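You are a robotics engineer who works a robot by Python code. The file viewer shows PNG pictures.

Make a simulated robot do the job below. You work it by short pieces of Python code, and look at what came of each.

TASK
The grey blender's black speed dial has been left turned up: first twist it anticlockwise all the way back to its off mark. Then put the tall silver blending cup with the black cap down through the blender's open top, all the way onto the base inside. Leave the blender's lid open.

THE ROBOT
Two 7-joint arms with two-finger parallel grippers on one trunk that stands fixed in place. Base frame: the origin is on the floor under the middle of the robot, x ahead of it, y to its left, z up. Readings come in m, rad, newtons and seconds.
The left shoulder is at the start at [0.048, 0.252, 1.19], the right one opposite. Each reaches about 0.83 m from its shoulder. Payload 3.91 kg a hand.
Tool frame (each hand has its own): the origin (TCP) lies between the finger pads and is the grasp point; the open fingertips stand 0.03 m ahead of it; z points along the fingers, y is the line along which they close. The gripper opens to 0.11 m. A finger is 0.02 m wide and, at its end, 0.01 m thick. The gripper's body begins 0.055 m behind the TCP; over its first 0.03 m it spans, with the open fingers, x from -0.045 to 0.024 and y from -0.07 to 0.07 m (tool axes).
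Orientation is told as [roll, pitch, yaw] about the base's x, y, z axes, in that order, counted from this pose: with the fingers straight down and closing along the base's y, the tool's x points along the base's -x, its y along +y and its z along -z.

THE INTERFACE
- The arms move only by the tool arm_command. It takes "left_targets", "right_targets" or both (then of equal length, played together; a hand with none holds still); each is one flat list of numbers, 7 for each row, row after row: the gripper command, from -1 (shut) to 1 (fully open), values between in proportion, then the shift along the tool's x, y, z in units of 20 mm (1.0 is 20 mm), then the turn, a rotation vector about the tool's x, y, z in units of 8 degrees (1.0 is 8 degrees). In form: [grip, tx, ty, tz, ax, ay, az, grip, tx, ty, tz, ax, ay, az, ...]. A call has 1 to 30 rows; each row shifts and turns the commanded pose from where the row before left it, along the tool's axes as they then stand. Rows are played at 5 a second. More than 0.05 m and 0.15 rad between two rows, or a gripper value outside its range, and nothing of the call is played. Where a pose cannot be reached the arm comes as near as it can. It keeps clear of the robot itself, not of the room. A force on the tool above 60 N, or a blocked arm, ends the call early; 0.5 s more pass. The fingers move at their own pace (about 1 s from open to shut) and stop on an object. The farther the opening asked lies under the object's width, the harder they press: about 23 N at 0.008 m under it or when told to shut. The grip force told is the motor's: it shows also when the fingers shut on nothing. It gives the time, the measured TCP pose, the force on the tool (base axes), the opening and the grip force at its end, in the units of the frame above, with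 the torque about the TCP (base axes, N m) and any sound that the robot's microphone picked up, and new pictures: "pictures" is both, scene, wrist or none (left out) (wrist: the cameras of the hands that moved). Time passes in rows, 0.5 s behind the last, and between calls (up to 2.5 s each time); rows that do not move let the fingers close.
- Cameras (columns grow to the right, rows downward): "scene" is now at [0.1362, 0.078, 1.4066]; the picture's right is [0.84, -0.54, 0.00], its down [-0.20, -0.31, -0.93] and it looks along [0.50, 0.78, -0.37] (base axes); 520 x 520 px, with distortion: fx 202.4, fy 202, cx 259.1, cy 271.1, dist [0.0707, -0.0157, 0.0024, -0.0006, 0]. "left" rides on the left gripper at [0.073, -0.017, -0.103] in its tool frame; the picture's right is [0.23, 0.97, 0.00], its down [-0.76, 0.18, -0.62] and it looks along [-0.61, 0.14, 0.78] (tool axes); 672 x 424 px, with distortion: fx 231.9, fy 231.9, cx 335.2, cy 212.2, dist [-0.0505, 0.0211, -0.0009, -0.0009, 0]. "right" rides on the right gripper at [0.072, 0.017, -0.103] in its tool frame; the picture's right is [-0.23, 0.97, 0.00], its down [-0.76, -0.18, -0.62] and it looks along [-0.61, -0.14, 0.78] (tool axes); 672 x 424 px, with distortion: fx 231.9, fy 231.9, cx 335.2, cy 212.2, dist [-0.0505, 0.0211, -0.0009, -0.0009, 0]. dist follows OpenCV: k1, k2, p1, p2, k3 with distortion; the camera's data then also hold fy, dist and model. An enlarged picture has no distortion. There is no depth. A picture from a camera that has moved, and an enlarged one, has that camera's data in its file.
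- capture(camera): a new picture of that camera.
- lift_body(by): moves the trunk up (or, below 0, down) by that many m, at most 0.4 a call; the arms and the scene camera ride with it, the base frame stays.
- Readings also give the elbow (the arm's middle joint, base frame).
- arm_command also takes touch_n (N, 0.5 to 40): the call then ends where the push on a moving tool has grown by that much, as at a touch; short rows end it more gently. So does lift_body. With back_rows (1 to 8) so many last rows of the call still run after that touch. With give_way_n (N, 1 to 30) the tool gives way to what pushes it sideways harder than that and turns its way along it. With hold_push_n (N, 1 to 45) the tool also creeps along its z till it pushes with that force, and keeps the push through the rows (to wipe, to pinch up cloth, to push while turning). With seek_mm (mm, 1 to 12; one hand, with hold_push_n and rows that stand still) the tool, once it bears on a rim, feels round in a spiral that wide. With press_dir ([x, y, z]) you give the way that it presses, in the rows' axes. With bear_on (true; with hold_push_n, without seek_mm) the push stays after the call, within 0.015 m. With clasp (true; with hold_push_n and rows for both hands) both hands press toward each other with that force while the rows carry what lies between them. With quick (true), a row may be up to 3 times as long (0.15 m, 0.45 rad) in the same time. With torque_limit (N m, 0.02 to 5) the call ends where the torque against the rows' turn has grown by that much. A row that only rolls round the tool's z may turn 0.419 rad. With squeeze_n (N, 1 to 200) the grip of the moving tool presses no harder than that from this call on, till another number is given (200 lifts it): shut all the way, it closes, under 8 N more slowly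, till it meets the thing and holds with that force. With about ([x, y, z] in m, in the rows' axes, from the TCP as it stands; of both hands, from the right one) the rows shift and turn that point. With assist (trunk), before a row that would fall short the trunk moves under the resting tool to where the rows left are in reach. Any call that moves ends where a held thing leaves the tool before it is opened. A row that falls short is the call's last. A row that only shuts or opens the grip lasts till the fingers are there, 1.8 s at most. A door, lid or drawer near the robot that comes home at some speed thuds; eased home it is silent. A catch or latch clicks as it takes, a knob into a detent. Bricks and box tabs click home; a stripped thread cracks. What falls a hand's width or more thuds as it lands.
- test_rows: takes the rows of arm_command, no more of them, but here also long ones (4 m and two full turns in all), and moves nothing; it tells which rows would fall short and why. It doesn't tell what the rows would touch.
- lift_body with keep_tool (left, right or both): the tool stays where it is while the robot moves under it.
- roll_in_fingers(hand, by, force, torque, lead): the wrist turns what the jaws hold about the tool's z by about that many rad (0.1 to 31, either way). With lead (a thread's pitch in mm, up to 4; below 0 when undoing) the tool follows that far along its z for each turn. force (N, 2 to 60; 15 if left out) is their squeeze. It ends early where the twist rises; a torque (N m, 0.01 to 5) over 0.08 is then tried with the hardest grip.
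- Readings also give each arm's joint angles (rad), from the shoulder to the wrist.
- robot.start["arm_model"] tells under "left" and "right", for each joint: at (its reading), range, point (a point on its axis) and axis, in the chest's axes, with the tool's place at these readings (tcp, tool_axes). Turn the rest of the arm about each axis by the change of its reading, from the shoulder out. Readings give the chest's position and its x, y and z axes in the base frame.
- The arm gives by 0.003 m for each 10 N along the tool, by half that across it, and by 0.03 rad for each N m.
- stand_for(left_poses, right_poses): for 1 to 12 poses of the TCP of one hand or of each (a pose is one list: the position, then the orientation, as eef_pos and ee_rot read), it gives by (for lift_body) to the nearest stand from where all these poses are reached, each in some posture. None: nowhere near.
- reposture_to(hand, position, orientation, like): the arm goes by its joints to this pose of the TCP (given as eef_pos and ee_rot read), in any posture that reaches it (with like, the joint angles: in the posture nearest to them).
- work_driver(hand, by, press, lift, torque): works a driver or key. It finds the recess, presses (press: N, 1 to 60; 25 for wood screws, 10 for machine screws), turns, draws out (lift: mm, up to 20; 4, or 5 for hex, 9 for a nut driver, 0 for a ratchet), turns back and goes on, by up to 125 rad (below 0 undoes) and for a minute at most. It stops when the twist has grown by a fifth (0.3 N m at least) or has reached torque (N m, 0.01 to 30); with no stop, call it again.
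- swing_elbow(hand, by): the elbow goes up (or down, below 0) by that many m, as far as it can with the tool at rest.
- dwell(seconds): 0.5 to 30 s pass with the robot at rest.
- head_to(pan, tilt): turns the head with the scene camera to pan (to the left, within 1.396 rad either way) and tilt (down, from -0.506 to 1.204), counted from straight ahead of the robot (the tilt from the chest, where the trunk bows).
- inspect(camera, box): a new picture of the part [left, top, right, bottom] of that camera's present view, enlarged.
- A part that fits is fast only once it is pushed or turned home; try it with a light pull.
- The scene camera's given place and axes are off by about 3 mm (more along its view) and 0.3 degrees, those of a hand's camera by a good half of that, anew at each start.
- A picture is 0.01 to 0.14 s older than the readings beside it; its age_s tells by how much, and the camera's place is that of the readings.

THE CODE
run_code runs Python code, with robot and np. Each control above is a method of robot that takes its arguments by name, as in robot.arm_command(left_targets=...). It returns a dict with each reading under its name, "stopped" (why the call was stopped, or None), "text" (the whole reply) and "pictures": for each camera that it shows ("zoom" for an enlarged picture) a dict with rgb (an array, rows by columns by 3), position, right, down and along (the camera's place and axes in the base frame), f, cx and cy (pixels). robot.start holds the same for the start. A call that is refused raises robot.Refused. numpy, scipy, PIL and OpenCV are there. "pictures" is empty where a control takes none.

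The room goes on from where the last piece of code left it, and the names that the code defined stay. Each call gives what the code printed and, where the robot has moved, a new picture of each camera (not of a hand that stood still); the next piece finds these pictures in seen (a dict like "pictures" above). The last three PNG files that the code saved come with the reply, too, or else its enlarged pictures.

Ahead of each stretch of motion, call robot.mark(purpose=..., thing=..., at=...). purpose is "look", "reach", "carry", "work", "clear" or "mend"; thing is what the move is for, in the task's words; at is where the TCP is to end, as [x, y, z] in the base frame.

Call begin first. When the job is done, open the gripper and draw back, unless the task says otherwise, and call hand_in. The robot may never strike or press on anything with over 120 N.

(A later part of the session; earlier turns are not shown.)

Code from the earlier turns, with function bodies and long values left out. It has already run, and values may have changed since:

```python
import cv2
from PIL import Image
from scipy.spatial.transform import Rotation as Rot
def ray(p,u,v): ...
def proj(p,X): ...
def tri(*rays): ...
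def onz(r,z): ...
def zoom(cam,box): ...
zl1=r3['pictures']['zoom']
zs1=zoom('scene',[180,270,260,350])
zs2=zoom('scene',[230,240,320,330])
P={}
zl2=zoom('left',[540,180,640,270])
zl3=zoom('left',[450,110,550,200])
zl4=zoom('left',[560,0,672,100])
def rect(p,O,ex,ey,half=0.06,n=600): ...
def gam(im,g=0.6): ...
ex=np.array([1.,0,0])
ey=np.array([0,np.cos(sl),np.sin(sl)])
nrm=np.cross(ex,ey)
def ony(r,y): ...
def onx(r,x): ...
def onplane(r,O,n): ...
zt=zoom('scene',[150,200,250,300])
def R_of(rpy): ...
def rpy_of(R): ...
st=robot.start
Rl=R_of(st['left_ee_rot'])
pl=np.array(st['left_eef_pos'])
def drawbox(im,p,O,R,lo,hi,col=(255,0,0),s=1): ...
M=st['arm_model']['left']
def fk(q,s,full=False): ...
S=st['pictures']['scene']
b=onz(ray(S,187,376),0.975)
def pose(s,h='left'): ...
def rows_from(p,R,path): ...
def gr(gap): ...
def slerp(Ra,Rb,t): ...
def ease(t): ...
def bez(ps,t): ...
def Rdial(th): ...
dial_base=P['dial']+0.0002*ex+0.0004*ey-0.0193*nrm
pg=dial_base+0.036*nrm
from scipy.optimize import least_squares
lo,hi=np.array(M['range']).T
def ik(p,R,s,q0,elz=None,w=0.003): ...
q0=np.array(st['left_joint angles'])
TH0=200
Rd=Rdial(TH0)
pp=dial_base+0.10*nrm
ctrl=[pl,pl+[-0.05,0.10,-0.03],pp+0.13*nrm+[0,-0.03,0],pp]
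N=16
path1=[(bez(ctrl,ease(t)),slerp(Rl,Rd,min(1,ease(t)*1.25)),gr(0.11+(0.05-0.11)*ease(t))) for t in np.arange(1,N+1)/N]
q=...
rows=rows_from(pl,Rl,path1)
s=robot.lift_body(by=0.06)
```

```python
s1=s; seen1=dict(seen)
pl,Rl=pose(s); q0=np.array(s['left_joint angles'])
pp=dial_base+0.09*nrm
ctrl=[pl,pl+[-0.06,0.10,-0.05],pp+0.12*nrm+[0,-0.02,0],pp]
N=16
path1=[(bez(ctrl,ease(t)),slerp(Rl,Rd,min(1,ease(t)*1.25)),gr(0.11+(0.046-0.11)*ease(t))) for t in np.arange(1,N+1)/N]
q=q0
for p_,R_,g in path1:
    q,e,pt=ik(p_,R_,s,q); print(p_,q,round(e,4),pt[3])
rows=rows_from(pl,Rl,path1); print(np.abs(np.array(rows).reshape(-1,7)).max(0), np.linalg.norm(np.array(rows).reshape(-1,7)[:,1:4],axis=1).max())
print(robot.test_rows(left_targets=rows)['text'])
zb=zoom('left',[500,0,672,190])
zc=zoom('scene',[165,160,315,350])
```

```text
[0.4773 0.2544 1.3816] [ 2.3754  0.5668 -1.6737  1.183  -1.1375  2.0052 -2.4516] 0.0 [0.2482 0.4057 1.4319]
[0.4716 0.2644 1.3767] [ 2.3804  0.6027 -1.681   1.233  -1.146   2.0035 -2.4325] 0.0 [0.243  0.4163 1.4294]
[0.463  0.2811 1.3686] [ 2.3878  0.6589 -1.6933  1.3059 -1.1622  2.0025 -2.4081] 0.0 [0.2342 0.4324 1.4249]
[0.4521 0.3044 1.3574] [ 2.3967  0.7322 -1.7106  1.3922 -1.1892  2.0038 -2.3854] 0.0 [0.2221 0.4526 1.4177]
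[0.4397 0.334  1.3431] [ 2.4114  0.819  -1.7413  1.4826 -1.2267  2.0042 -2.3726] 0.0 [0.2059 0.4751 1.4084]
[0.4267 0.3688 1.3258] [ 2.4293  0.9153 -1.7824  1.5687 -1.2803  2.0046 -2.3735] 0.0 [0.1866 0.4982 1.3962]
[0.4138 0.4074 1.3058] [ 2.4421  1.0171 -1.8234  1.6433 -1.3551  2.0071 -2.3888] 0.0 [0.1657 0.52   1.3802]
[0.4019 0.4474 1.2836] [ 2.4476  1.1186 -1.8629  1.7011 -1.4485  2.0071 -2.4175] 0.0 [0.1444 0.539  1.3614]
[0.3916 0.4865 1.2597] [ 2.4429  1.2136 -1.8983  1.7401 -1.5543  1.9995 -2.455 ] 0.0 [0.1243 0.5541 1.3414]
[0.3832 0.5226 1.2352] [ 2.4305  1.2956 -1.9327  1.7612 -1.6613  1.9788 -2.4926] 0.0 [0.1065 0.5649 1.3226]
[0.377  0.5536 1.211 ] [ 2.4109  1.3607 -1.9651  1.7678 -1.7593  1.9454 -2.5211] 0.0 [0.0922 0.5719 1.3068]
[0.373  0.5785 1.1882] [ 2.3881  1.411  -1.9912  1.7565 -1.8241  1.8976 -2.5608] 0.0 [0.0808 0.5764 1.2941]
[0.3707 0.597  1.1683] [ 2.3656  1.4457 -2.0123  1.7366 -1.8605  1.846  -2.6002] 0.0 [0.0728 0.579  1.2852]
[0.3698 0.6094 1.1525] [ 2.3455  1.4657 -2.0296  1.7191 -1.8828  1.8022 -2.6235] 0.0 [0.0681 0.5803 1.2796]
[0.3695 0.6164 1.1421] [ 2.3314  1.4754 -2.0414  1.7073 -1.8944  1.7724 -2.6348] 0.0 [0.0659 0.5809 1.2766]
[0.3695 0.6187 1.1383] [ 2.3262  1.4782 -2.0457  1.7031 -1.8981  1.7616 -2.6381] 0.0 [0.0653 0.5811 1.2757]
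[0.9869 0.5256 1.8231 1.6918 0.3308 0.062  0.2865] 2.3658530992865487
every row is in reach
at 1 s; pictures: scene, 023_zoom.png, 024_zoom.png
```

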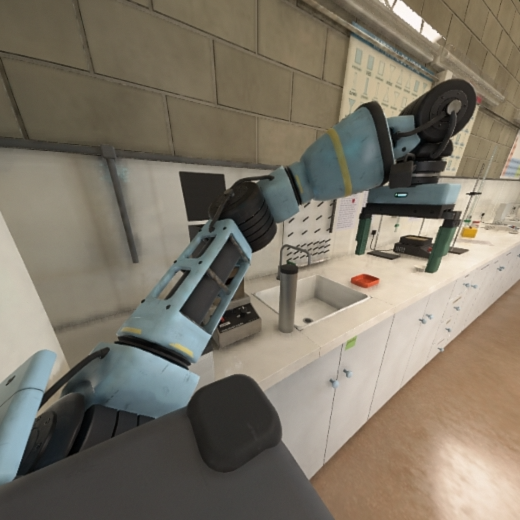

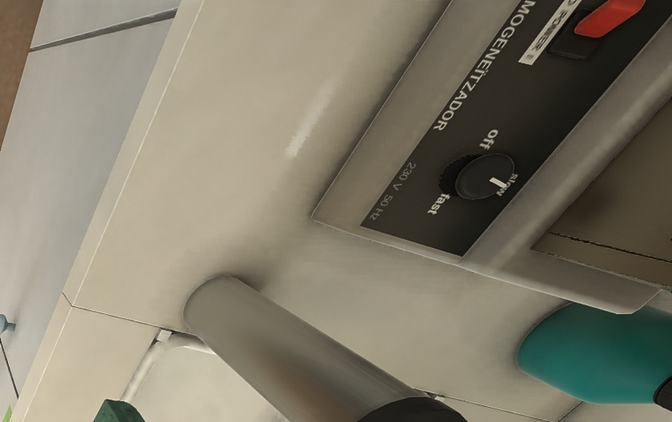

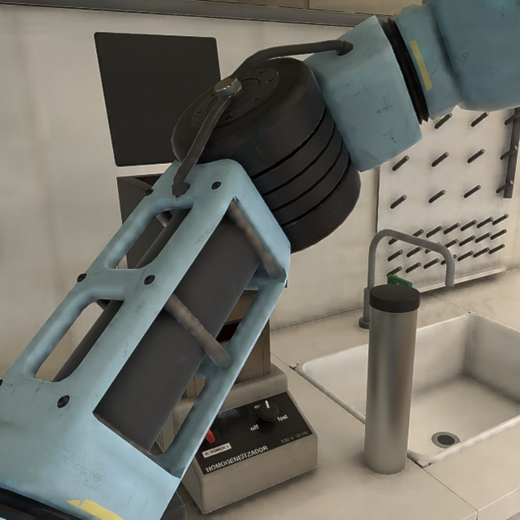

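```python
robot.mark(purpose='reach',thing="the blender's black speed dial",at=pg.tolist())
s=robot.arm_command(left_targets=rows,pictures='none')
def show(s):
    print('stopped',s['stopped'])
    print('\n'.join(l for l in s['text'].split('\n') if not l.startswith('right_')))
show(s)
p,R=pose(s); print(p-pp,np.degrees(Rot.from_matrix(Rd.T@R).as_rotvec()))
zd=zoom('left',[230,60,430,220])
im=gam(zd['rgb']).copy()
ang=np.linspace(0,2*np.pi,60)
for h,col in ((0.0,(0,0,255)),(0.018,(255,0,0))):
    uv=proj(zd,dial_base+h*nrm+0.014*(np.outer(np.cos(ang),ex)+np.outer(np.sin(ang),ey)))
    cv2.polylines(im,[np.round(uv).astype(np.int32)],True,col,1,cv2.LINE_AA)
Image.fromarray(im).save('d.png')
```

```text
stopped None
time_s: 4.9
left_eef_pos: [0.3659, 0.6219, 1.1418]
left_ee_rot: [0.375, -0.136, 0.32]
left_wrist_force: [-0.2, -0.1, -1.0]
left_wrist_torque: [-0.03, -0.01, 0.03]
left_finger_gap: 0.0462
left_gripper_force: 0.1
left_joint angles: [2.47, 1.478, -2.189, 1.7, -1.888, 1.752, -2.649]
left_elbow: [0.059, 0.5816, 1.2785]
left joints allow a turn about the tool's z of: [0.349, -5.585]
trunk travel left (down, up): [-0.508, 0.006]
chest position: [-0.011, -0.0009, 1.257]
chest axes: [[0.9886, 0.0, -0.1508], [0.0, 1.0, 0.0], [0.1508, 0.0, 0.9886]]
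head pan, tilt: [0.997, 0.375]
[-0.0036  0.0032  0.0035] [ 0.1065 -0.2379  0.1323]
at 5 s; pictures: scene, left, d.png
```

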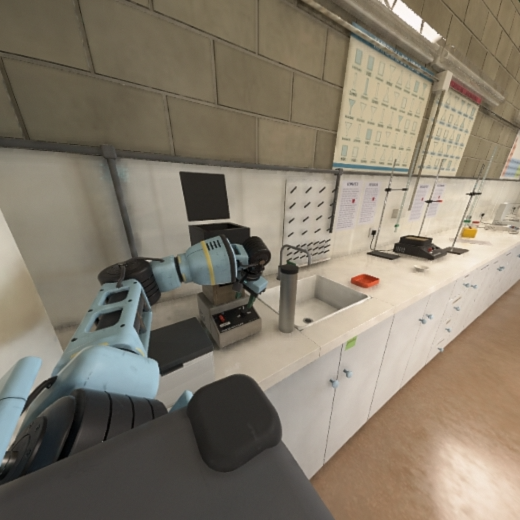

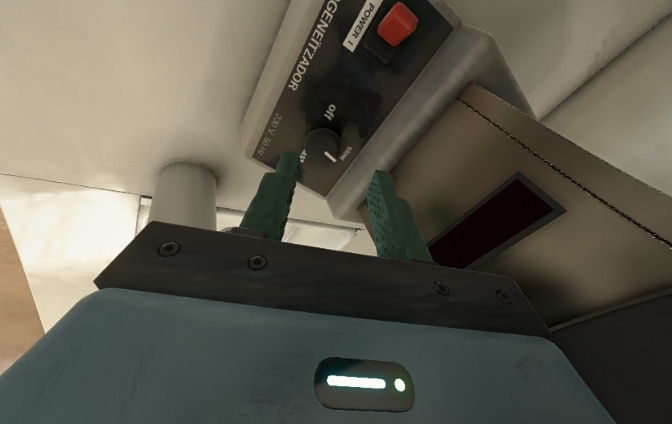

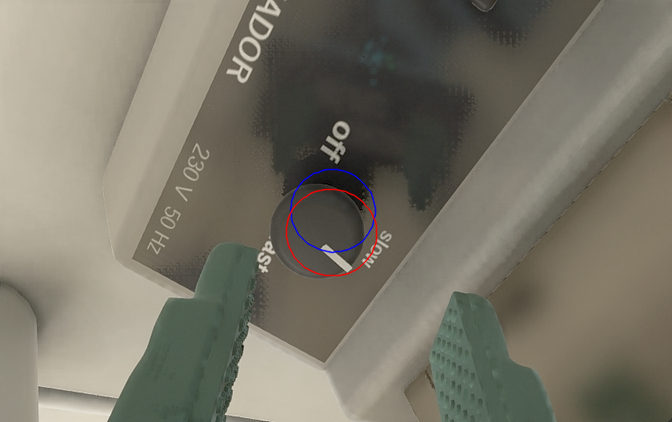

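```python
s2=s; seen2=dict(seen)
obs={'off':((258,225),(473,154),(336,142)),'panelFR':((411,241),(180,332),(132,259)),'panelBR':((349,138),(400,400),(325,362)),'ptr_in':((294,173),(479,241),(324,248)),'ptr_out':((290.5,158),(510,255),(349,269)),'dial':((295,183),(464,233),(317,230))}
for k,(a,b,c) in obs.items():
    print(k,P[k],tri(ray(zl1,*b),ray(zd,*c)),tri(ray(zs1,*a),ray(zl1,*b),ray(zd,*c)))
print(zd['position'], p+R@np.array([0.073,-0.017,-0.103]))
ze=zoom('left',[280,90,380,190])
zh=zoom('scene',[175,200,265,290])
im=gam(zd['rgb']).copy()
for sg in (-1,1):
    drawbox(im,zd,p,R,(-.01,sg*0.0231,-0.0),(.01,sg*0.0331,.03))
Image.fromarray(im).save('d.png');Image.fromarray(gam(ze['rgb'])).save('e.png');Image.fromarray(gam(zh['rgb'])).save('h.png')
```

```text
off [0.3481 0.6474 1.0532] (array([0.3486, 0.6399, 1.0586]), [0.0008, 0.0008]) (array([0.3479, 0.642 , 1.0565]), [0.002, 0.0012, 0.0016])
panelFR [0.4181 0.6126 1.0381] (array([0.4178, 0.6053, 1.0438]), [0.0008, 0.0008]) (array([0.4167, 0.6061, 1.0432]), [0.0024, 0.0016, 0.0014])
panelBR [0.4184 0.6838 1.068 ] (array([0.4182, 0.676 , 1.0732]), [0.0006, 0.0006]) (array([0.4175, 0.6774, 1.072 ]), [0.0022, 0.001, 0.0015])
ptr_in [0.3704 0.6494 1.0758] (array([0.3708, 0.6416, 1.0811]), [0.0007, 0.0007]) (array([0.3701, 0.6435, 1.0795]), [0.0022, 0.0012, 0.0017])
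ptr_out [0.372  0.6571 1.081 ] (array([0.3722, 0.6504, 1.0855]), [0.0008, 0.0008]) (array([0.3717, 0.6522, 1.0839]), [0.0017, 0.0011, 0.0014])
dial [0.3693 0.6457 1.073 ] (array([0.3693, 0.6403, 1.0756]), [0.0012, 0.0012]) (array([0.3687, 0.6414, 1.0747]), [0.0016, 0.0015, 0.0015])
[0.3027 0.5448 1.2212] [0.3026 0.5445 1.2207]
at 5 s; pictures: d.png, e.png, h.png
```

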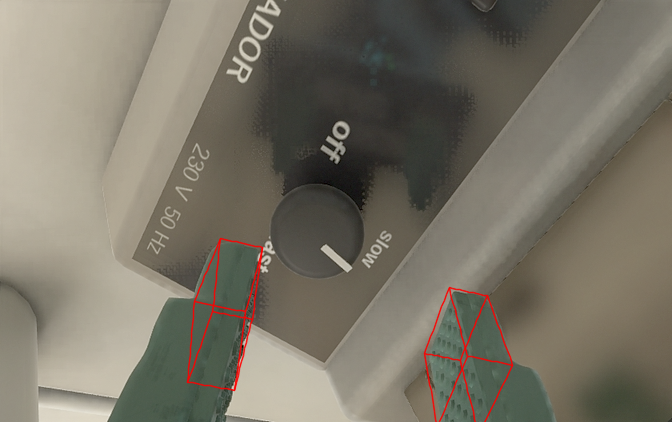

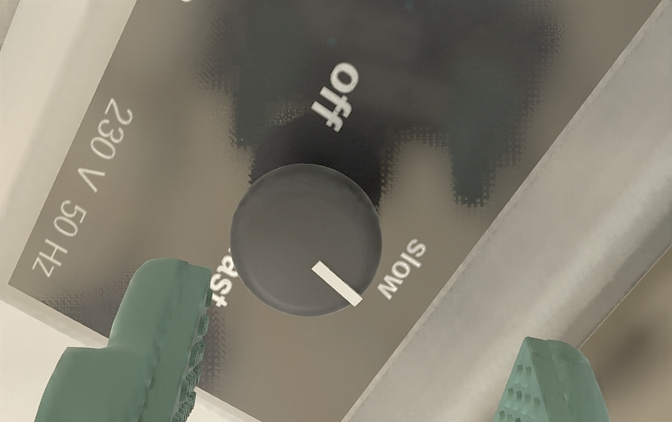

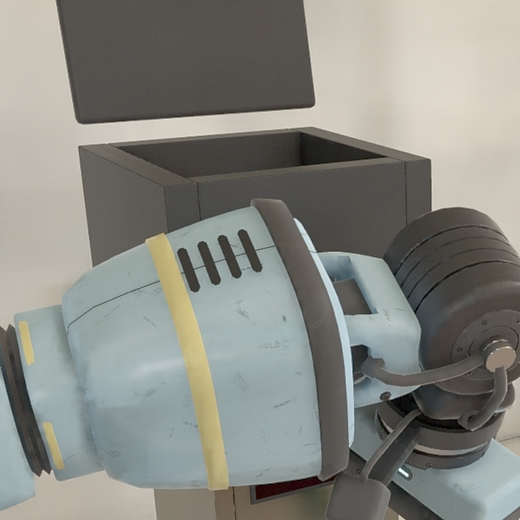

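```python
zs4=zoom('scene',[205,285,275,355])
zl5=zoom('left',[240,0,440,200])
def big(p,name,k=2,g=0.6): Image.fromarray(cv2.resize(gam(p['rgb'],g),None,fx=k,fy=k,interpolation=cv2.INTER_CUBIC)).save(name)
O=np.array([0.369,0.648,1.059])
ims=[rect(z,O+np.array([-0.015,0,0]),ex,ey,0.08,480) for z in (zs1,zs4,zl4,zb,zl5,zd)]
im=gam(np.vstack([np.hstack(ims[:3]),np.hstack(ims[3:])]))
Image.fromarray(im).save('rect.png')
big(zs4,'zs4.png')
```

```text
at 5 s; pictures: rect.png, zs4.png
```

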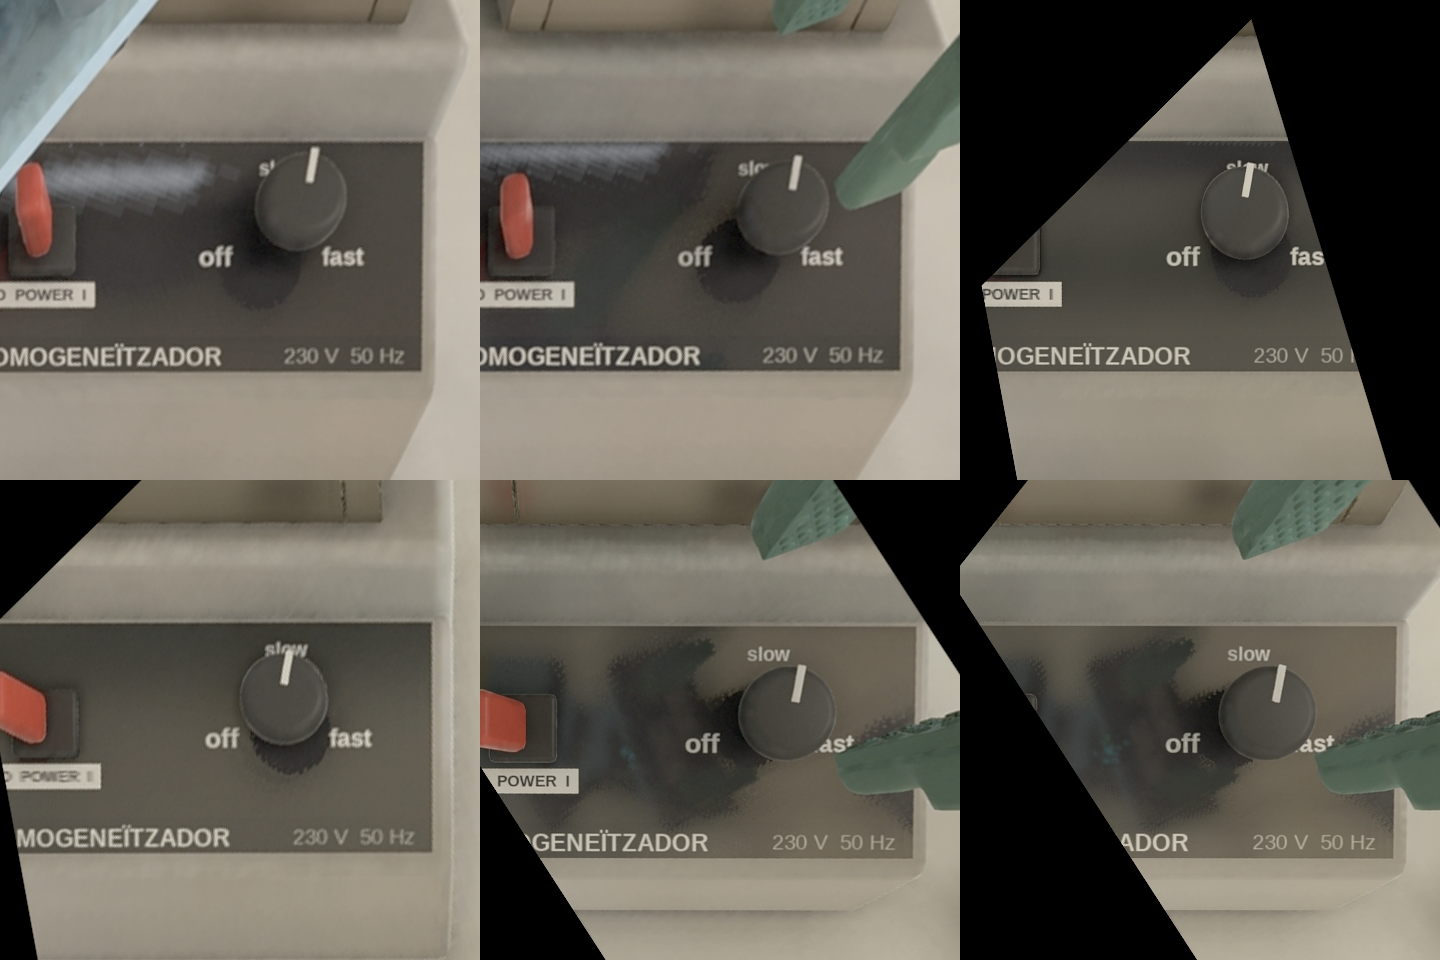

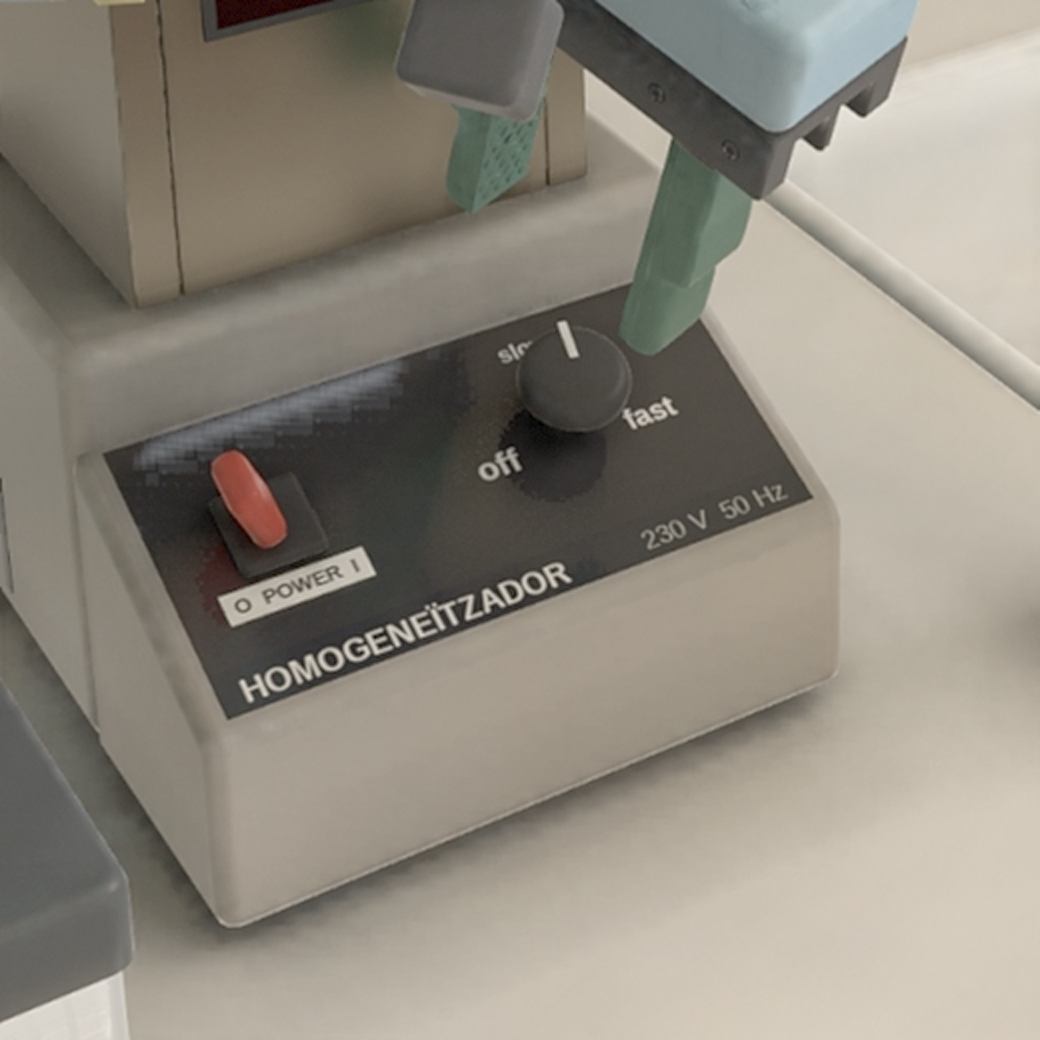

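```python
Oc=O+np.array([-0.015,0,0])
def r2uv(z,x,y): return proj(z,Oc+(x-239.5)/239.5*0.08*ex-(y-239.5)/239.5*0.08*ey)[0]
T={0:(zs1,'s',{'off':(215.5,257),'FR':(421,370),'BR':(423,142),'lab':(95,282),'pi':(310.5,182),'po':(315,148),'dc':(301,201.5),'fast':(343,257)}),
1:(zs4,'s',{'off':(215,257),'FR':(419,370),'lab':(94,282),'pi':(313.5,190),'po':(317.5,156),'dc':(303,207.5),'fast':(342,257)}),
2:(zl4,'l',{'off':(223,257),'lab':(102,282),'pi':(285,197),'po':(290,163),'dc':(284.5,213)}),
3:(zb,'l',{'off':(222,259),'FR':(432,372),'BR':(432,143),'lab':(101,284),'pi':(284.5,204),'po':(289,170),'dc':(284,219.5),'fast':(351,258)}),
4:(zl5,'l',{'off':(222.5,264),'FR':(433,378),'BR':(436,147),'lab':(98.5,288.5),'pi':(315.5,221),'po':(322,186),'dc':(307,233.5)})}
OBS=[(z,c,k,r2uv(z,*v)) for z,c,d in T.values() for k,v in d.items()]
OBS+=[(zs2,'s','cap',(259,61)),(zl2,'l','cap',(341,245)),(zs2,'s','clip',(331,456)),(zl3,'l','clip',(133,243))]
def cray(z,uv,e):
    o,d=ray(z,*uv); A=np.stack([z['right'],z['down'],z['along']],1)
    return o+A@e[:3], Rot.from_rotvec(A@e[3:]).apply(d)
def BA(OBS):
    keys=sorted({k for _,_,k,_ in OBS})
    X0=np.array([tri(*[ray(z,*uv) for z,c,k,uv in OBS if k==kk])[0] for kk in keys])
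    def f(x):
        E={'s':x[:6],'l':x[6:12]}; X=x[12:].reshape(-1,3); r=[]
        for z,c,k,uv in OBS:
            o,d=cray(z,uv,E[c]); v=X[keys.index(k)]-o
            r+=list(np.cross(v,d)/(0.0002+0.0008*np.linalg.norm(v)))
        r+=list(x[:6]/np.array([.002,.002,.004,.004,.004,.004]))+list(x[6:12]/np.array([.0012,.0012,.0024,.0025,.0025,.0025]))
        return np.array(r)
    z=least_squares(f,np.r_[np.zeros(12),X0.ravel()],x_scale=0.001)
    print('cost',z.cost,len(z.fun),z.x[:6],z.x[6:12])
    return {'s':z.x[:6],'l':z.x[6:12]},dict(zip(keys,z.x[12:].reshape(-1,3)))
E,Q=BA(OBS)
for k,v in Q.items(): print(k,v,[(round(float((v-Q['dc'])@a),4)) for a in (ex,ey,nrm)])
v=Q['BR']-Q['FR']; print(np.degrees(np.arctan2(v[2],v[1])))
```

```text
cost 4.4166152310635916 129 [ 0.0007 -0.0007 -0.002   0.0001  0.0029 -0.0035] [-0.0003 -0.0004  0.0016  0.0021  0.0019 -0.0016]
BR [0.417  0.6742 1.0731] [0.0477, 0.031, -0.015]
FR [0.4169 0.6052 1.0428] [0.0476, -0.0443, -0.0162]
cap [0.5141 0.569  1.2352] [0.1448, -0.0031, 0.1752]
clip [0.5545 0.5354 0.9848] [0.1853, -0.1311, -0.0426]
dc [0.3693 0.6398 1.0749] [0.0, 0.0, 0.0]
fast [0.3902 0.6394 1.058 ] [0.021, -0.0069, -0.0154]
lab [0.3073 0.6318 1.0545] [-0.062, -0.0153, -0.0158]
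off [0.3476 0.6391 1.0581] [-0.0216, -0.0072, -0.0152]
pi [0.3699 0.6403 1.0806] [0.0006, 0.0027, 0.005]
po [0.3713 0.6493 1.0853] [0.002, 0.0128, 0.0059]
23.70343835902651
at 5 s; pictures: none, as the robot has not moved
```

```python
sl=np.radians(23.2); ey=np.array([0,np.cos(sl),np.sin(sl)]); nrm=np.cross(ex,ey)
dc=Q['dc']-0.0002*ex-0.0003*ey
Rd=Rdial(TH0); pg=dc+0.019*nrm
p,R=pose(s)
N=6
path=[(bez([p,pg+0.03*nrm,pg+0.02*nrm,pg],ease(t)),slerp(R,Rd,ease(t)),gr(0.041)) for t in np.arange(1,N+1)/N]
robot.mark(purpose='reach',thing="the blender's black speed dial",at=pg.tolist())
s=robot.arm_command(left_targets=rows_from(p,R,path),pictures='none'); show(s)
p,R=pose(s); print(R.T@(p-pg),np.degrees(Rot.from_matrix(Rd.T@R).as_rotvec()))
zf=zoom('left',[240,80,430,240]); zs5=zoom('scene',[205,285,275,355])
im=gam(zf['rgb']).copy()
uv=proj(zf,p+0.019*R[:,2]+0.0142*(np.outer(np.cos(ang),R[:,0])+np.outer(np.sin(ang),R[:,1])))
cv2.polylines(im,[np.round(uv).astype(np.int32)],True,(255,0,0),1,cv2.LINE_AA)
Image.fromarray(im).save('d.png'); big(zs5,'zs5.png',1)
```

```text
stopped None
time_s: 6.6
left_eef_pos: [0.37, 0.6319, 1.0936]
left_ee_rot: [0.384, -0.135, 0.326]
left_wrist_force: [-0.1, 0.1, -0.8]
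left_wrist_torque: [-0.01, 0.0, -0.02]
left_finger_gap: 0.0407
left_gripper_force: 0.1
left_joint angles: [2.363, 1.478, -2.224, 1.674, -1.916, 1.623, -2.618]
left_elbow: [0.0621, 0.5787, 1.2703]
left joints allow a turn about the tool's z of: [0.349, -5.585]
trunk travel left (down, up): [-0.508, 0.006]
chest position: [-0.0111, -0.0009, 1.257]
chest axes: [[0.9886, 0.0, -0.1506], [0.0, 1.0, 0.0], [0.1506, 0.0, 0.9886]]
head pan, tilt: [0.998, 0.375]
[-0.001   0.0001 -0.0013] [-0.0888  0.0751 -0.1635]
at 7 s; pictures: scene, left, d.png, zs5.png
```

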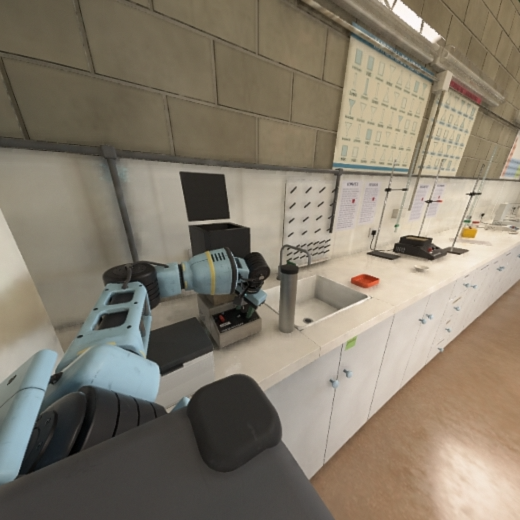

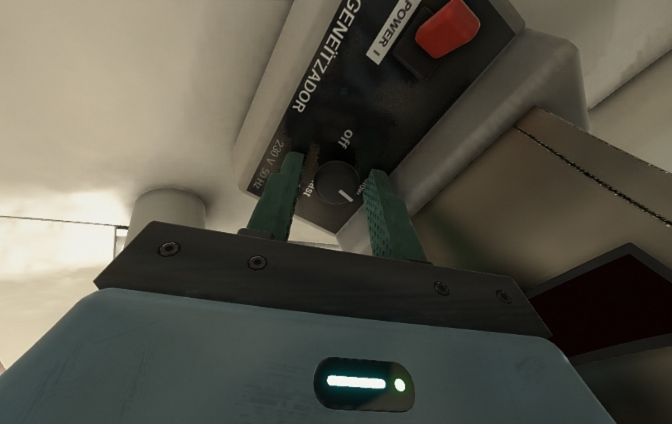

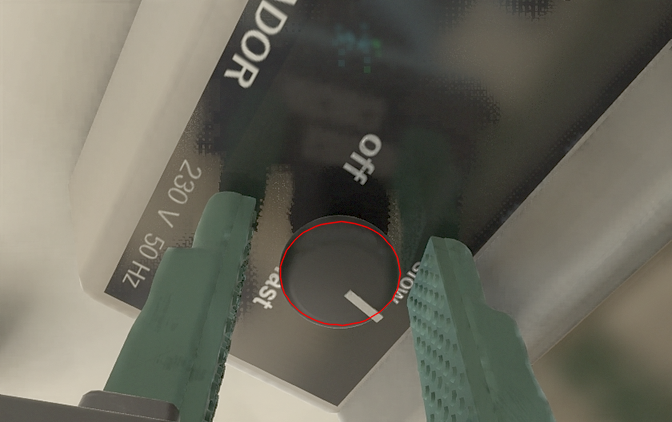

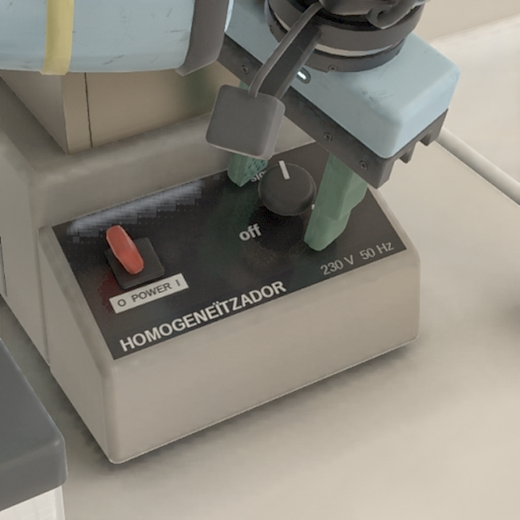

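```python
robot.mark(purpose='work',thing="the blender's black speed dial",at=pg.tolist())
s=robot.arm_command(left_targets=[-1,0,0,0,0,0,0],squeeze_n=15,pictures='none'); show(s)
pA,RA=pose(s)
if 0.02<s['left_finger_gap']<0.033 and np.linalg.norm(s['left_wrist_force'])<8:
    steps=[6,10,12,12,12,12,12,10,8,6]+[3]*14
    rows=sum([[-1,0,0,0,0,0,-a/8] for a in steps],[])
    s=robot.arm_command(left_targets=rows,torque_limit=0.15,pictures='none'); show(s)
    p,R=pose(s); print(np.degrees(Rot.from_matrix(RA.T@R).as_rotvec()))
    zf2=zoom('left',[240,80,430,240]); zs6=zoom('scene',[205,285,275,355])
    big(zf2,'d.png',1);big(zs6,'zs6.png',1)
    Image.fromarray(gam(np.hstack([rect(zf2,dc+0.005*nrm,ex,ey,0.04,400),rect(zs6,dc+0.005*nrm,ex,ey,0.04,400)]))).save('rect.png')
```

```text
stopped None
time_s: 7.6
left_eef_pos: [0.3702, 0.6322, 1.094]
left_ee_rot: [0.384, -0.135, 0.326]
left_wrist_force: [-1.6, 4.2, 1.9]
left_mean force: [-0.32, 1.31, 0.77]
left_wrist_torque: [-0.05, -0.05, -0.07]
left_finger_gap: 0.0274
left_gripper_force: 13.9
left_joint angles: [2.363, 1.478, -2.224, 1.674, -1.918, 1.623, -2.618]
left_elbow: [0.0621, 0.5787, 1.2703]
left joints allow a turn about the tool's z of: [0.349, -5.585]
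trunk travel left (down, up): [-0.508, 0.006]
chest position: [-0.0112, -0.0006, 1.257]
chest axes: [[0.9886, 0.0, -0.1505], [0.0, 1.0, -0.0002], [0.1505, 0.0002, 0.9886]]
head pan, tilt: [0.998, 0.375]
stopped stopped in row 20 (left hand): the torque grew by the amount asked; the commanded pose is now the measured one
time_s: 12.0
left_eef_pos: [0.3716, 0.6319, 1.0919]
left_ee_rot: [-0.346, -0.233, 2.569]
left_wrist_force: [0.3, -1.6, -0.7]
left_wrist_torque: [0.09, -0.07, -0.05]
left_finger_gap: 0.0275
left_gripper_force: 13.8
left_joint angles: [2.175, 1.487, -2.023, 1.679, -1.941, 1.639, -0.443]
left_elbow: [0.062, 0.5804, 1.2669]
left joints allow a turn about the tool's z of: [2.443, -3.316]
trunk travel left (down, up): [-0.508, 0.007]
chest position: [-0.011, -0.001, 1.257]
chest axes: [[0.9885, 0.0, -0.151], [0.0, 1.0, 0.0], [0.151, 0.0, 0.9885]]
head pan, tilt: [0.998, 0.375]
stopped in row 20 (left hand): the torque grew by the amount asked; the commanded pose is now the measured one
[   0.1267   -0.6258 -124.6996]
at 12 s; pictures: scene, left, d.png, zs6.png, rect.png
```

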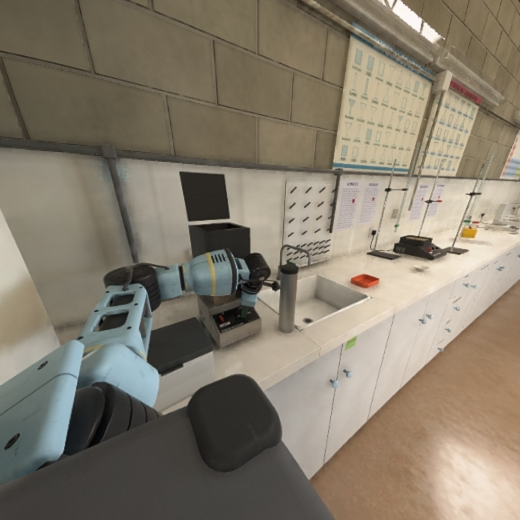

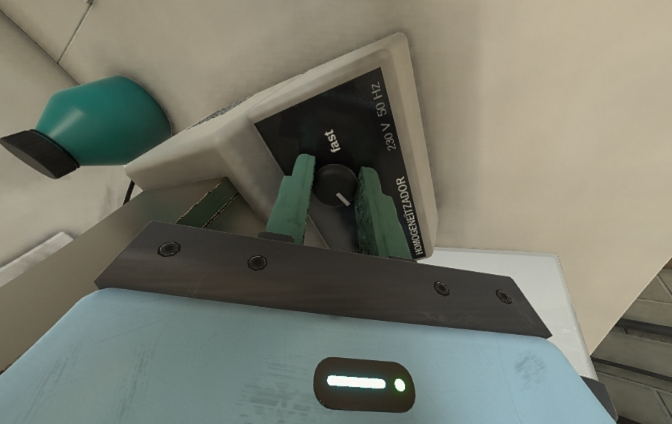

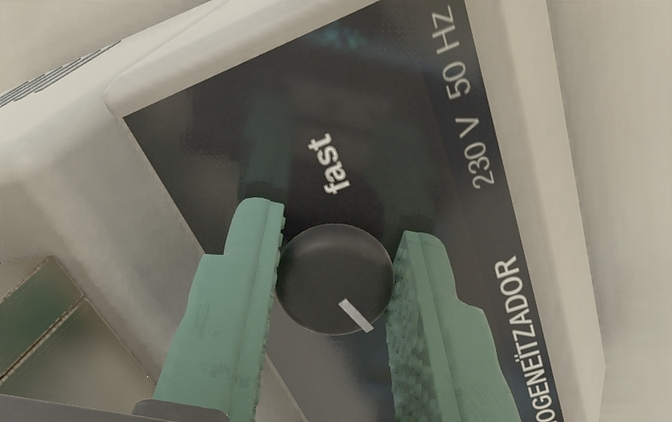

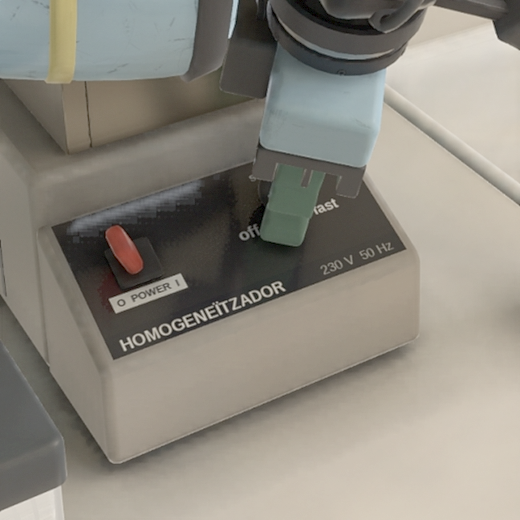

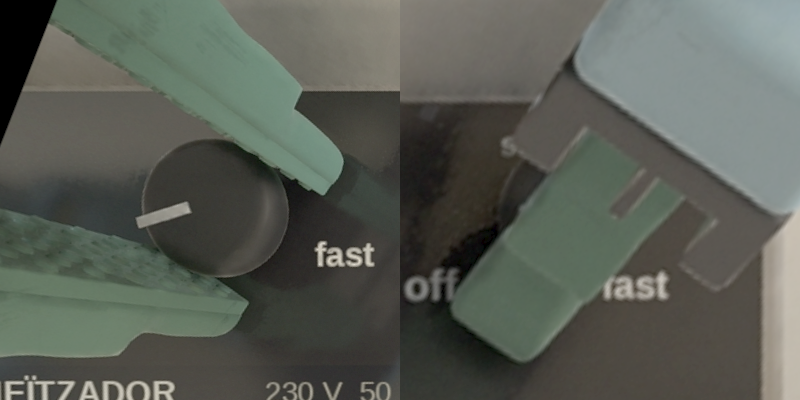

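```python
s3=s; seen3=dict(seen)
zh2=zoom('scene',[180,205,260,285]); big(zh2,'h.png')
zcup=zoom('scene',[248,255,332,339]); big(zcup,'c.png')
zw=zoom('scene',[220,250,300,330]); big(zw,'w.png')
```

```text
at 12 s; pictures: h.png, c.png, w.png
```

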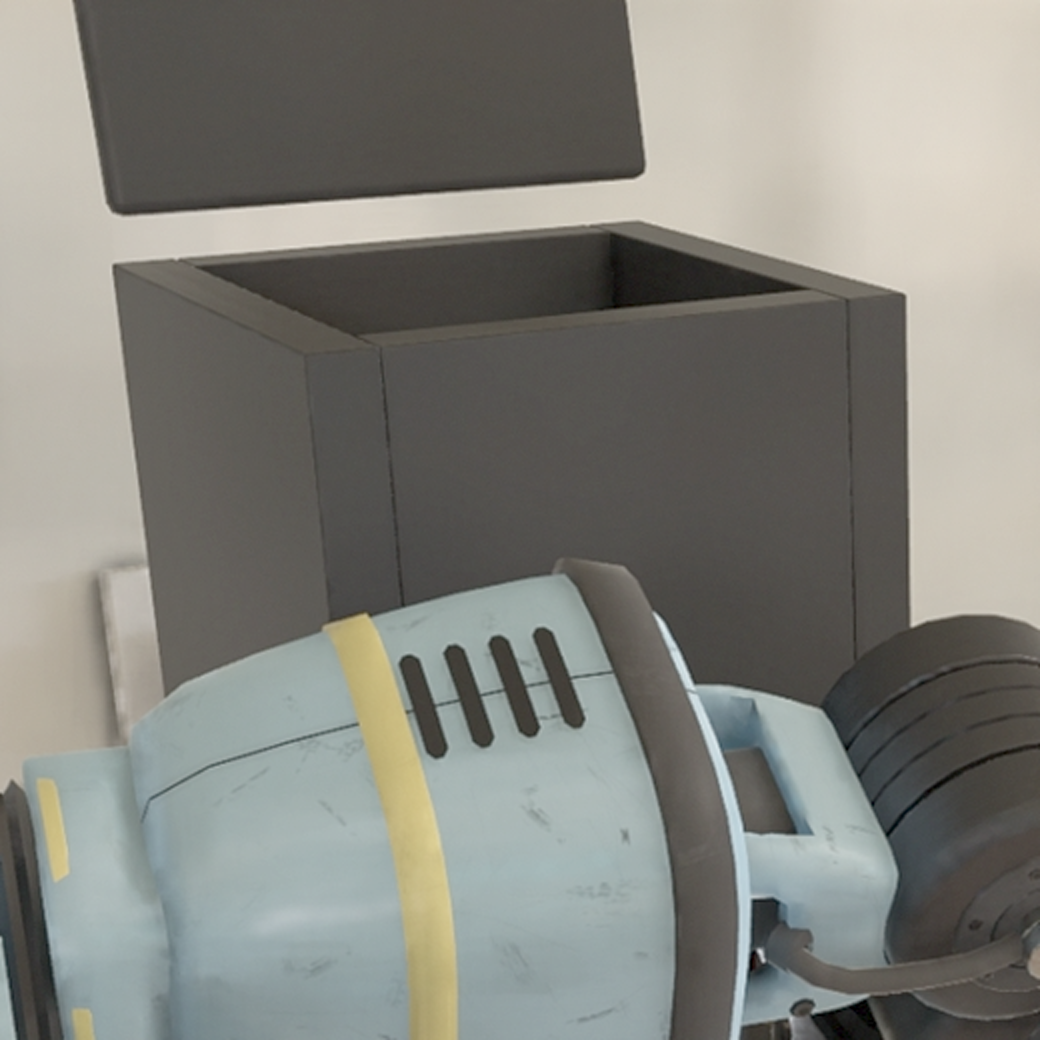

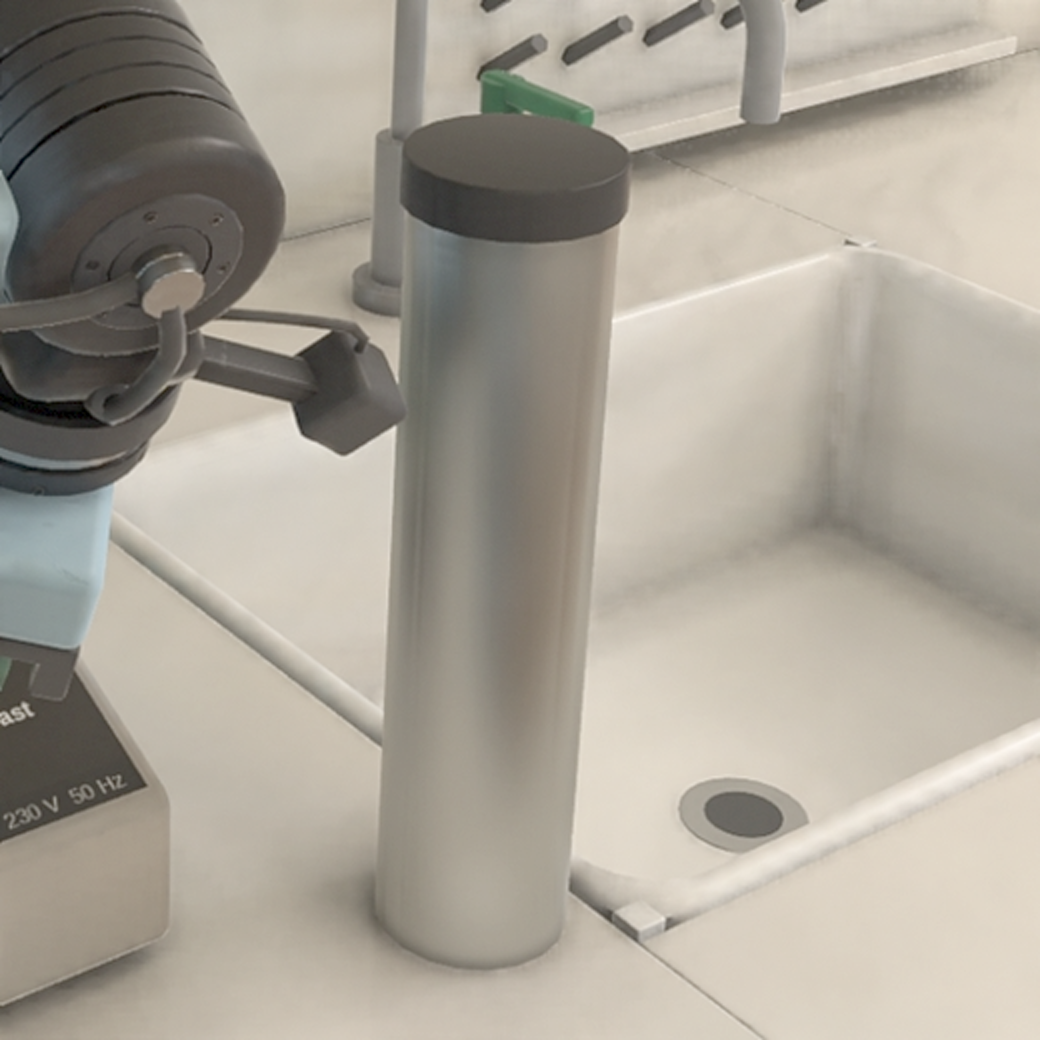

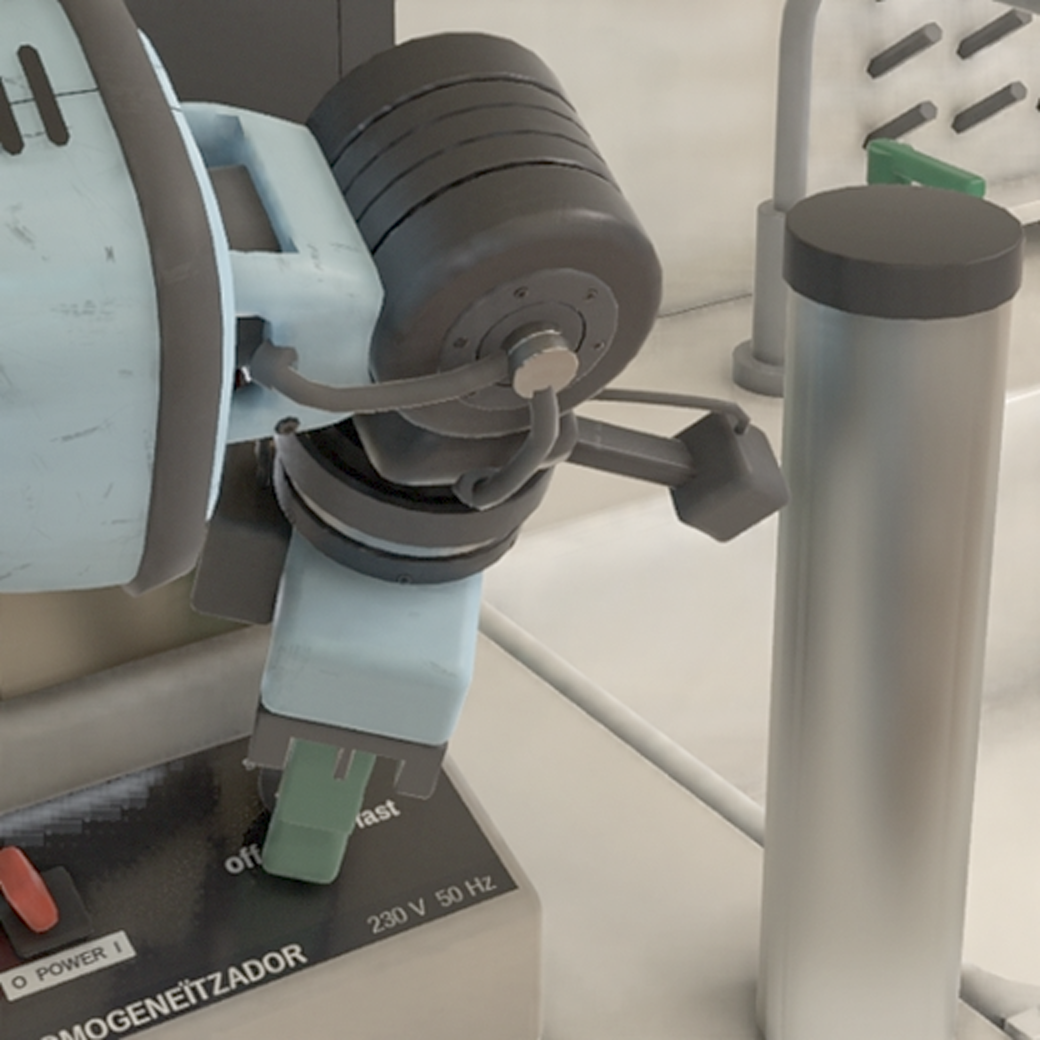

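```python
OBS2=OBS+[(zcup,'s','cap',(515/2,153/2)),(zcup,'s','clip',(639/2,915/2)),(zh2,'s','hBL',(113/2,264/2)),(zt,'s','hBL',(77,28)),
 (zf,'l','FR',(105,292)),(zf,'l','BR',(338,406)),(zf2,'l','BR',(122,117)),(zf2,'l','fast',(327,166)),(zs1,'s','tFR',(307,93)),(zl1,'l','tFR',(556,388)),(zs4,'s','tFR',(585/2,177/2)),(zb,'l','tFR',(531,249))]
E,Q=BA(OBS2)
for k,v in Q.items(): print(k,v)
sr=lambda z,u,v,k=1: cray(z,(u/k,v/k),E['s'])
lr=lambda z,u,v,k=1: cray(z,(u/k,v/k),E['l'])
tFL=ony(sr(zs4,135,307,2),Q['tFR'][1]); print('tFL',tFL,'seams',ony(sr(zs4,182,293,2),Q['tFR'][1]),ony(sr(zs4,548,187,2),Q['tFR'][1]))
print('panel FL',ony(sr(zs4,227,719,2),Q['FR'][1]))
H={'BL':(113,264),'FL':(305,353),'FR':(905,294),'BR':(638,221),'iBL':(194,266),'iFL':(356,336),'iFR':(812,289),'iBR':(610,232)}
for z in (1.358,1.361,1.364,1.367):
    print(z,{k:np.round(onz(sr(zh2,*v,2),z)[:2],4).tolist() for k,v in H.items()})
C=Q['cap']
for q in [(402,153),(629,155),(404,240),(615,240),(376,905),(567,905)]:
    o,d=sr(zcup,*q,2); v=C[:2]-o[:2]; dd=d[:2]/np.linalg.norm(d[:2]); t=v@dd/np.linalg.norm(d[:2])
    print(q, round(float(dd[0]*v[1]-dd[1]*v[0]),4), (o+d*t))
for q,rr in [((520,193),.0313),((517,241),.0313),((475,967),.029)]:
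    o,d=sr(zcup,*q,2); t=(np.linalg.norm(C[:2]-o[:2])-rr)/np.linalg.norm(d[:2]); print(o+d*t)
p,R=pose(s)
for q in [(192,607),(265,625),(788,497),(725,543),(735,405)]:
    X=onplane(sr(zw,*q,2),p+R[:,1]*(0.015 if q[0]<400 else -0.017),R[:,1]); print(q,R.T@(X-p))
```

```text
cost 7.677492963397585 165 [ 0.0011 -0.0005 -0.0024  0.0009  0.0032 -0.0035] [-0.0007  0.0001  0.0017  0.002   0.0018 -0.0015]
BR [0.4175 0.6736 1.0737]
FR [0.4173 0.6045 1.0435]
cap [0.5146 0.5689 1.2354]
clip [0.555  0.535  0.9852]
dc [0.3698 0.6394 1.0753]
fast [0.3907 0.6393 1.0584]
hBL [0.2596 0.831  1.3638]
lab [0.3078 0.6315 1.0548]
off [0.3482 0.6387 1.0584]
pi [0.3704 0.64   1.0809]
po [0.3718 0.649  1.0857]
tFR [0.4014 0.691  1.0986]
tFL [0.2787 0.691  1.0988] seams [0.2907 0.691  1.0989] [0.3911 0.691  1.0983]
panel FL [0.2619 0.6045 1.043 ]
1.358 {'BL': [0.2692, 0.8693], 'FL': [0.2708, 0.706], 'FR': [0.4383, 0.7045], 'BR': [0.437, 0.8718], 'iBL': [0.288, 0.8535], 'iFL': [0.2891, 0.7215], 'iFR': [0.4206, 0.725], 'iBR': [0.419, 0.8539]}
1.361 {'BL': [0.2642, 0.8494], 'FL': [0.2658, 0.6902], 'FR': [0.4291, 0.6887], 'BR': [0.4278, 0.8519], 'iBL': [0.2825, 0.834], 'iFL': [0.2836, 0.7053], 'iFR': [0.4118, 0.7088], 'iBR': [0.4102, 0.8344]}
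1.364 {'BL': [0.2592, 0.8296], 'FL': [0.2607, 0.6744], 'FR': [0.4198, 0.673], 'BR': [0.4186, 0.832], 'iBL': [0.277, 0.8146], 'iFL': [0.2781, 0.6891], 'iFR': [0.403, 0.6925], 'iBR': [0.4014, 0.815]}
1.367 {'BL': [0.2541, 0.8097], 'FL': [0.2557, 0.6587], 'FR': [0.4106, 0.6573], 'BR': [0.4094, 0.8121], 'iBL': [0.2715, 0.7951], 'iFL': [0.2726, 0.673], 'iFR': [0.3942, 0.6763], 'iBR': [0.3927, 0.7955]}
(402, 153) -0.0313 [0.4904 0.5888 1.2339]
(629, 155) 0.0308 [0.5365 0.5472 1.2372]
(404, 240) -0.0297 [0.4917 0.5878 1.2077]
(615, 240) 0.0289 [0.5352 0.5486 1.2118]
(376, 905) -0.0288 [0.4924 0.5872 0.9811]
(567, 905) 0.0303 [0.5362 0.5476 0.9885]
[0.495  0.5444 1.2355]
[0.495  0.5444 1.2217]
[0.4975 0.5452 0.983 ]
(192, 607) [-0.0441  0.015  -0.0609]
(265, 625) [-0.025   0.015  -0.0599]
(788, 497) [ 0.0982 -0.017  -0.1132]
(725, 543) [ 0.0875 -0.017  -0.092 ]
(735, 405) [ 0.0763 -0.017  -0.1403]
at 12 s; pictures: none, as the robot has not moved
```

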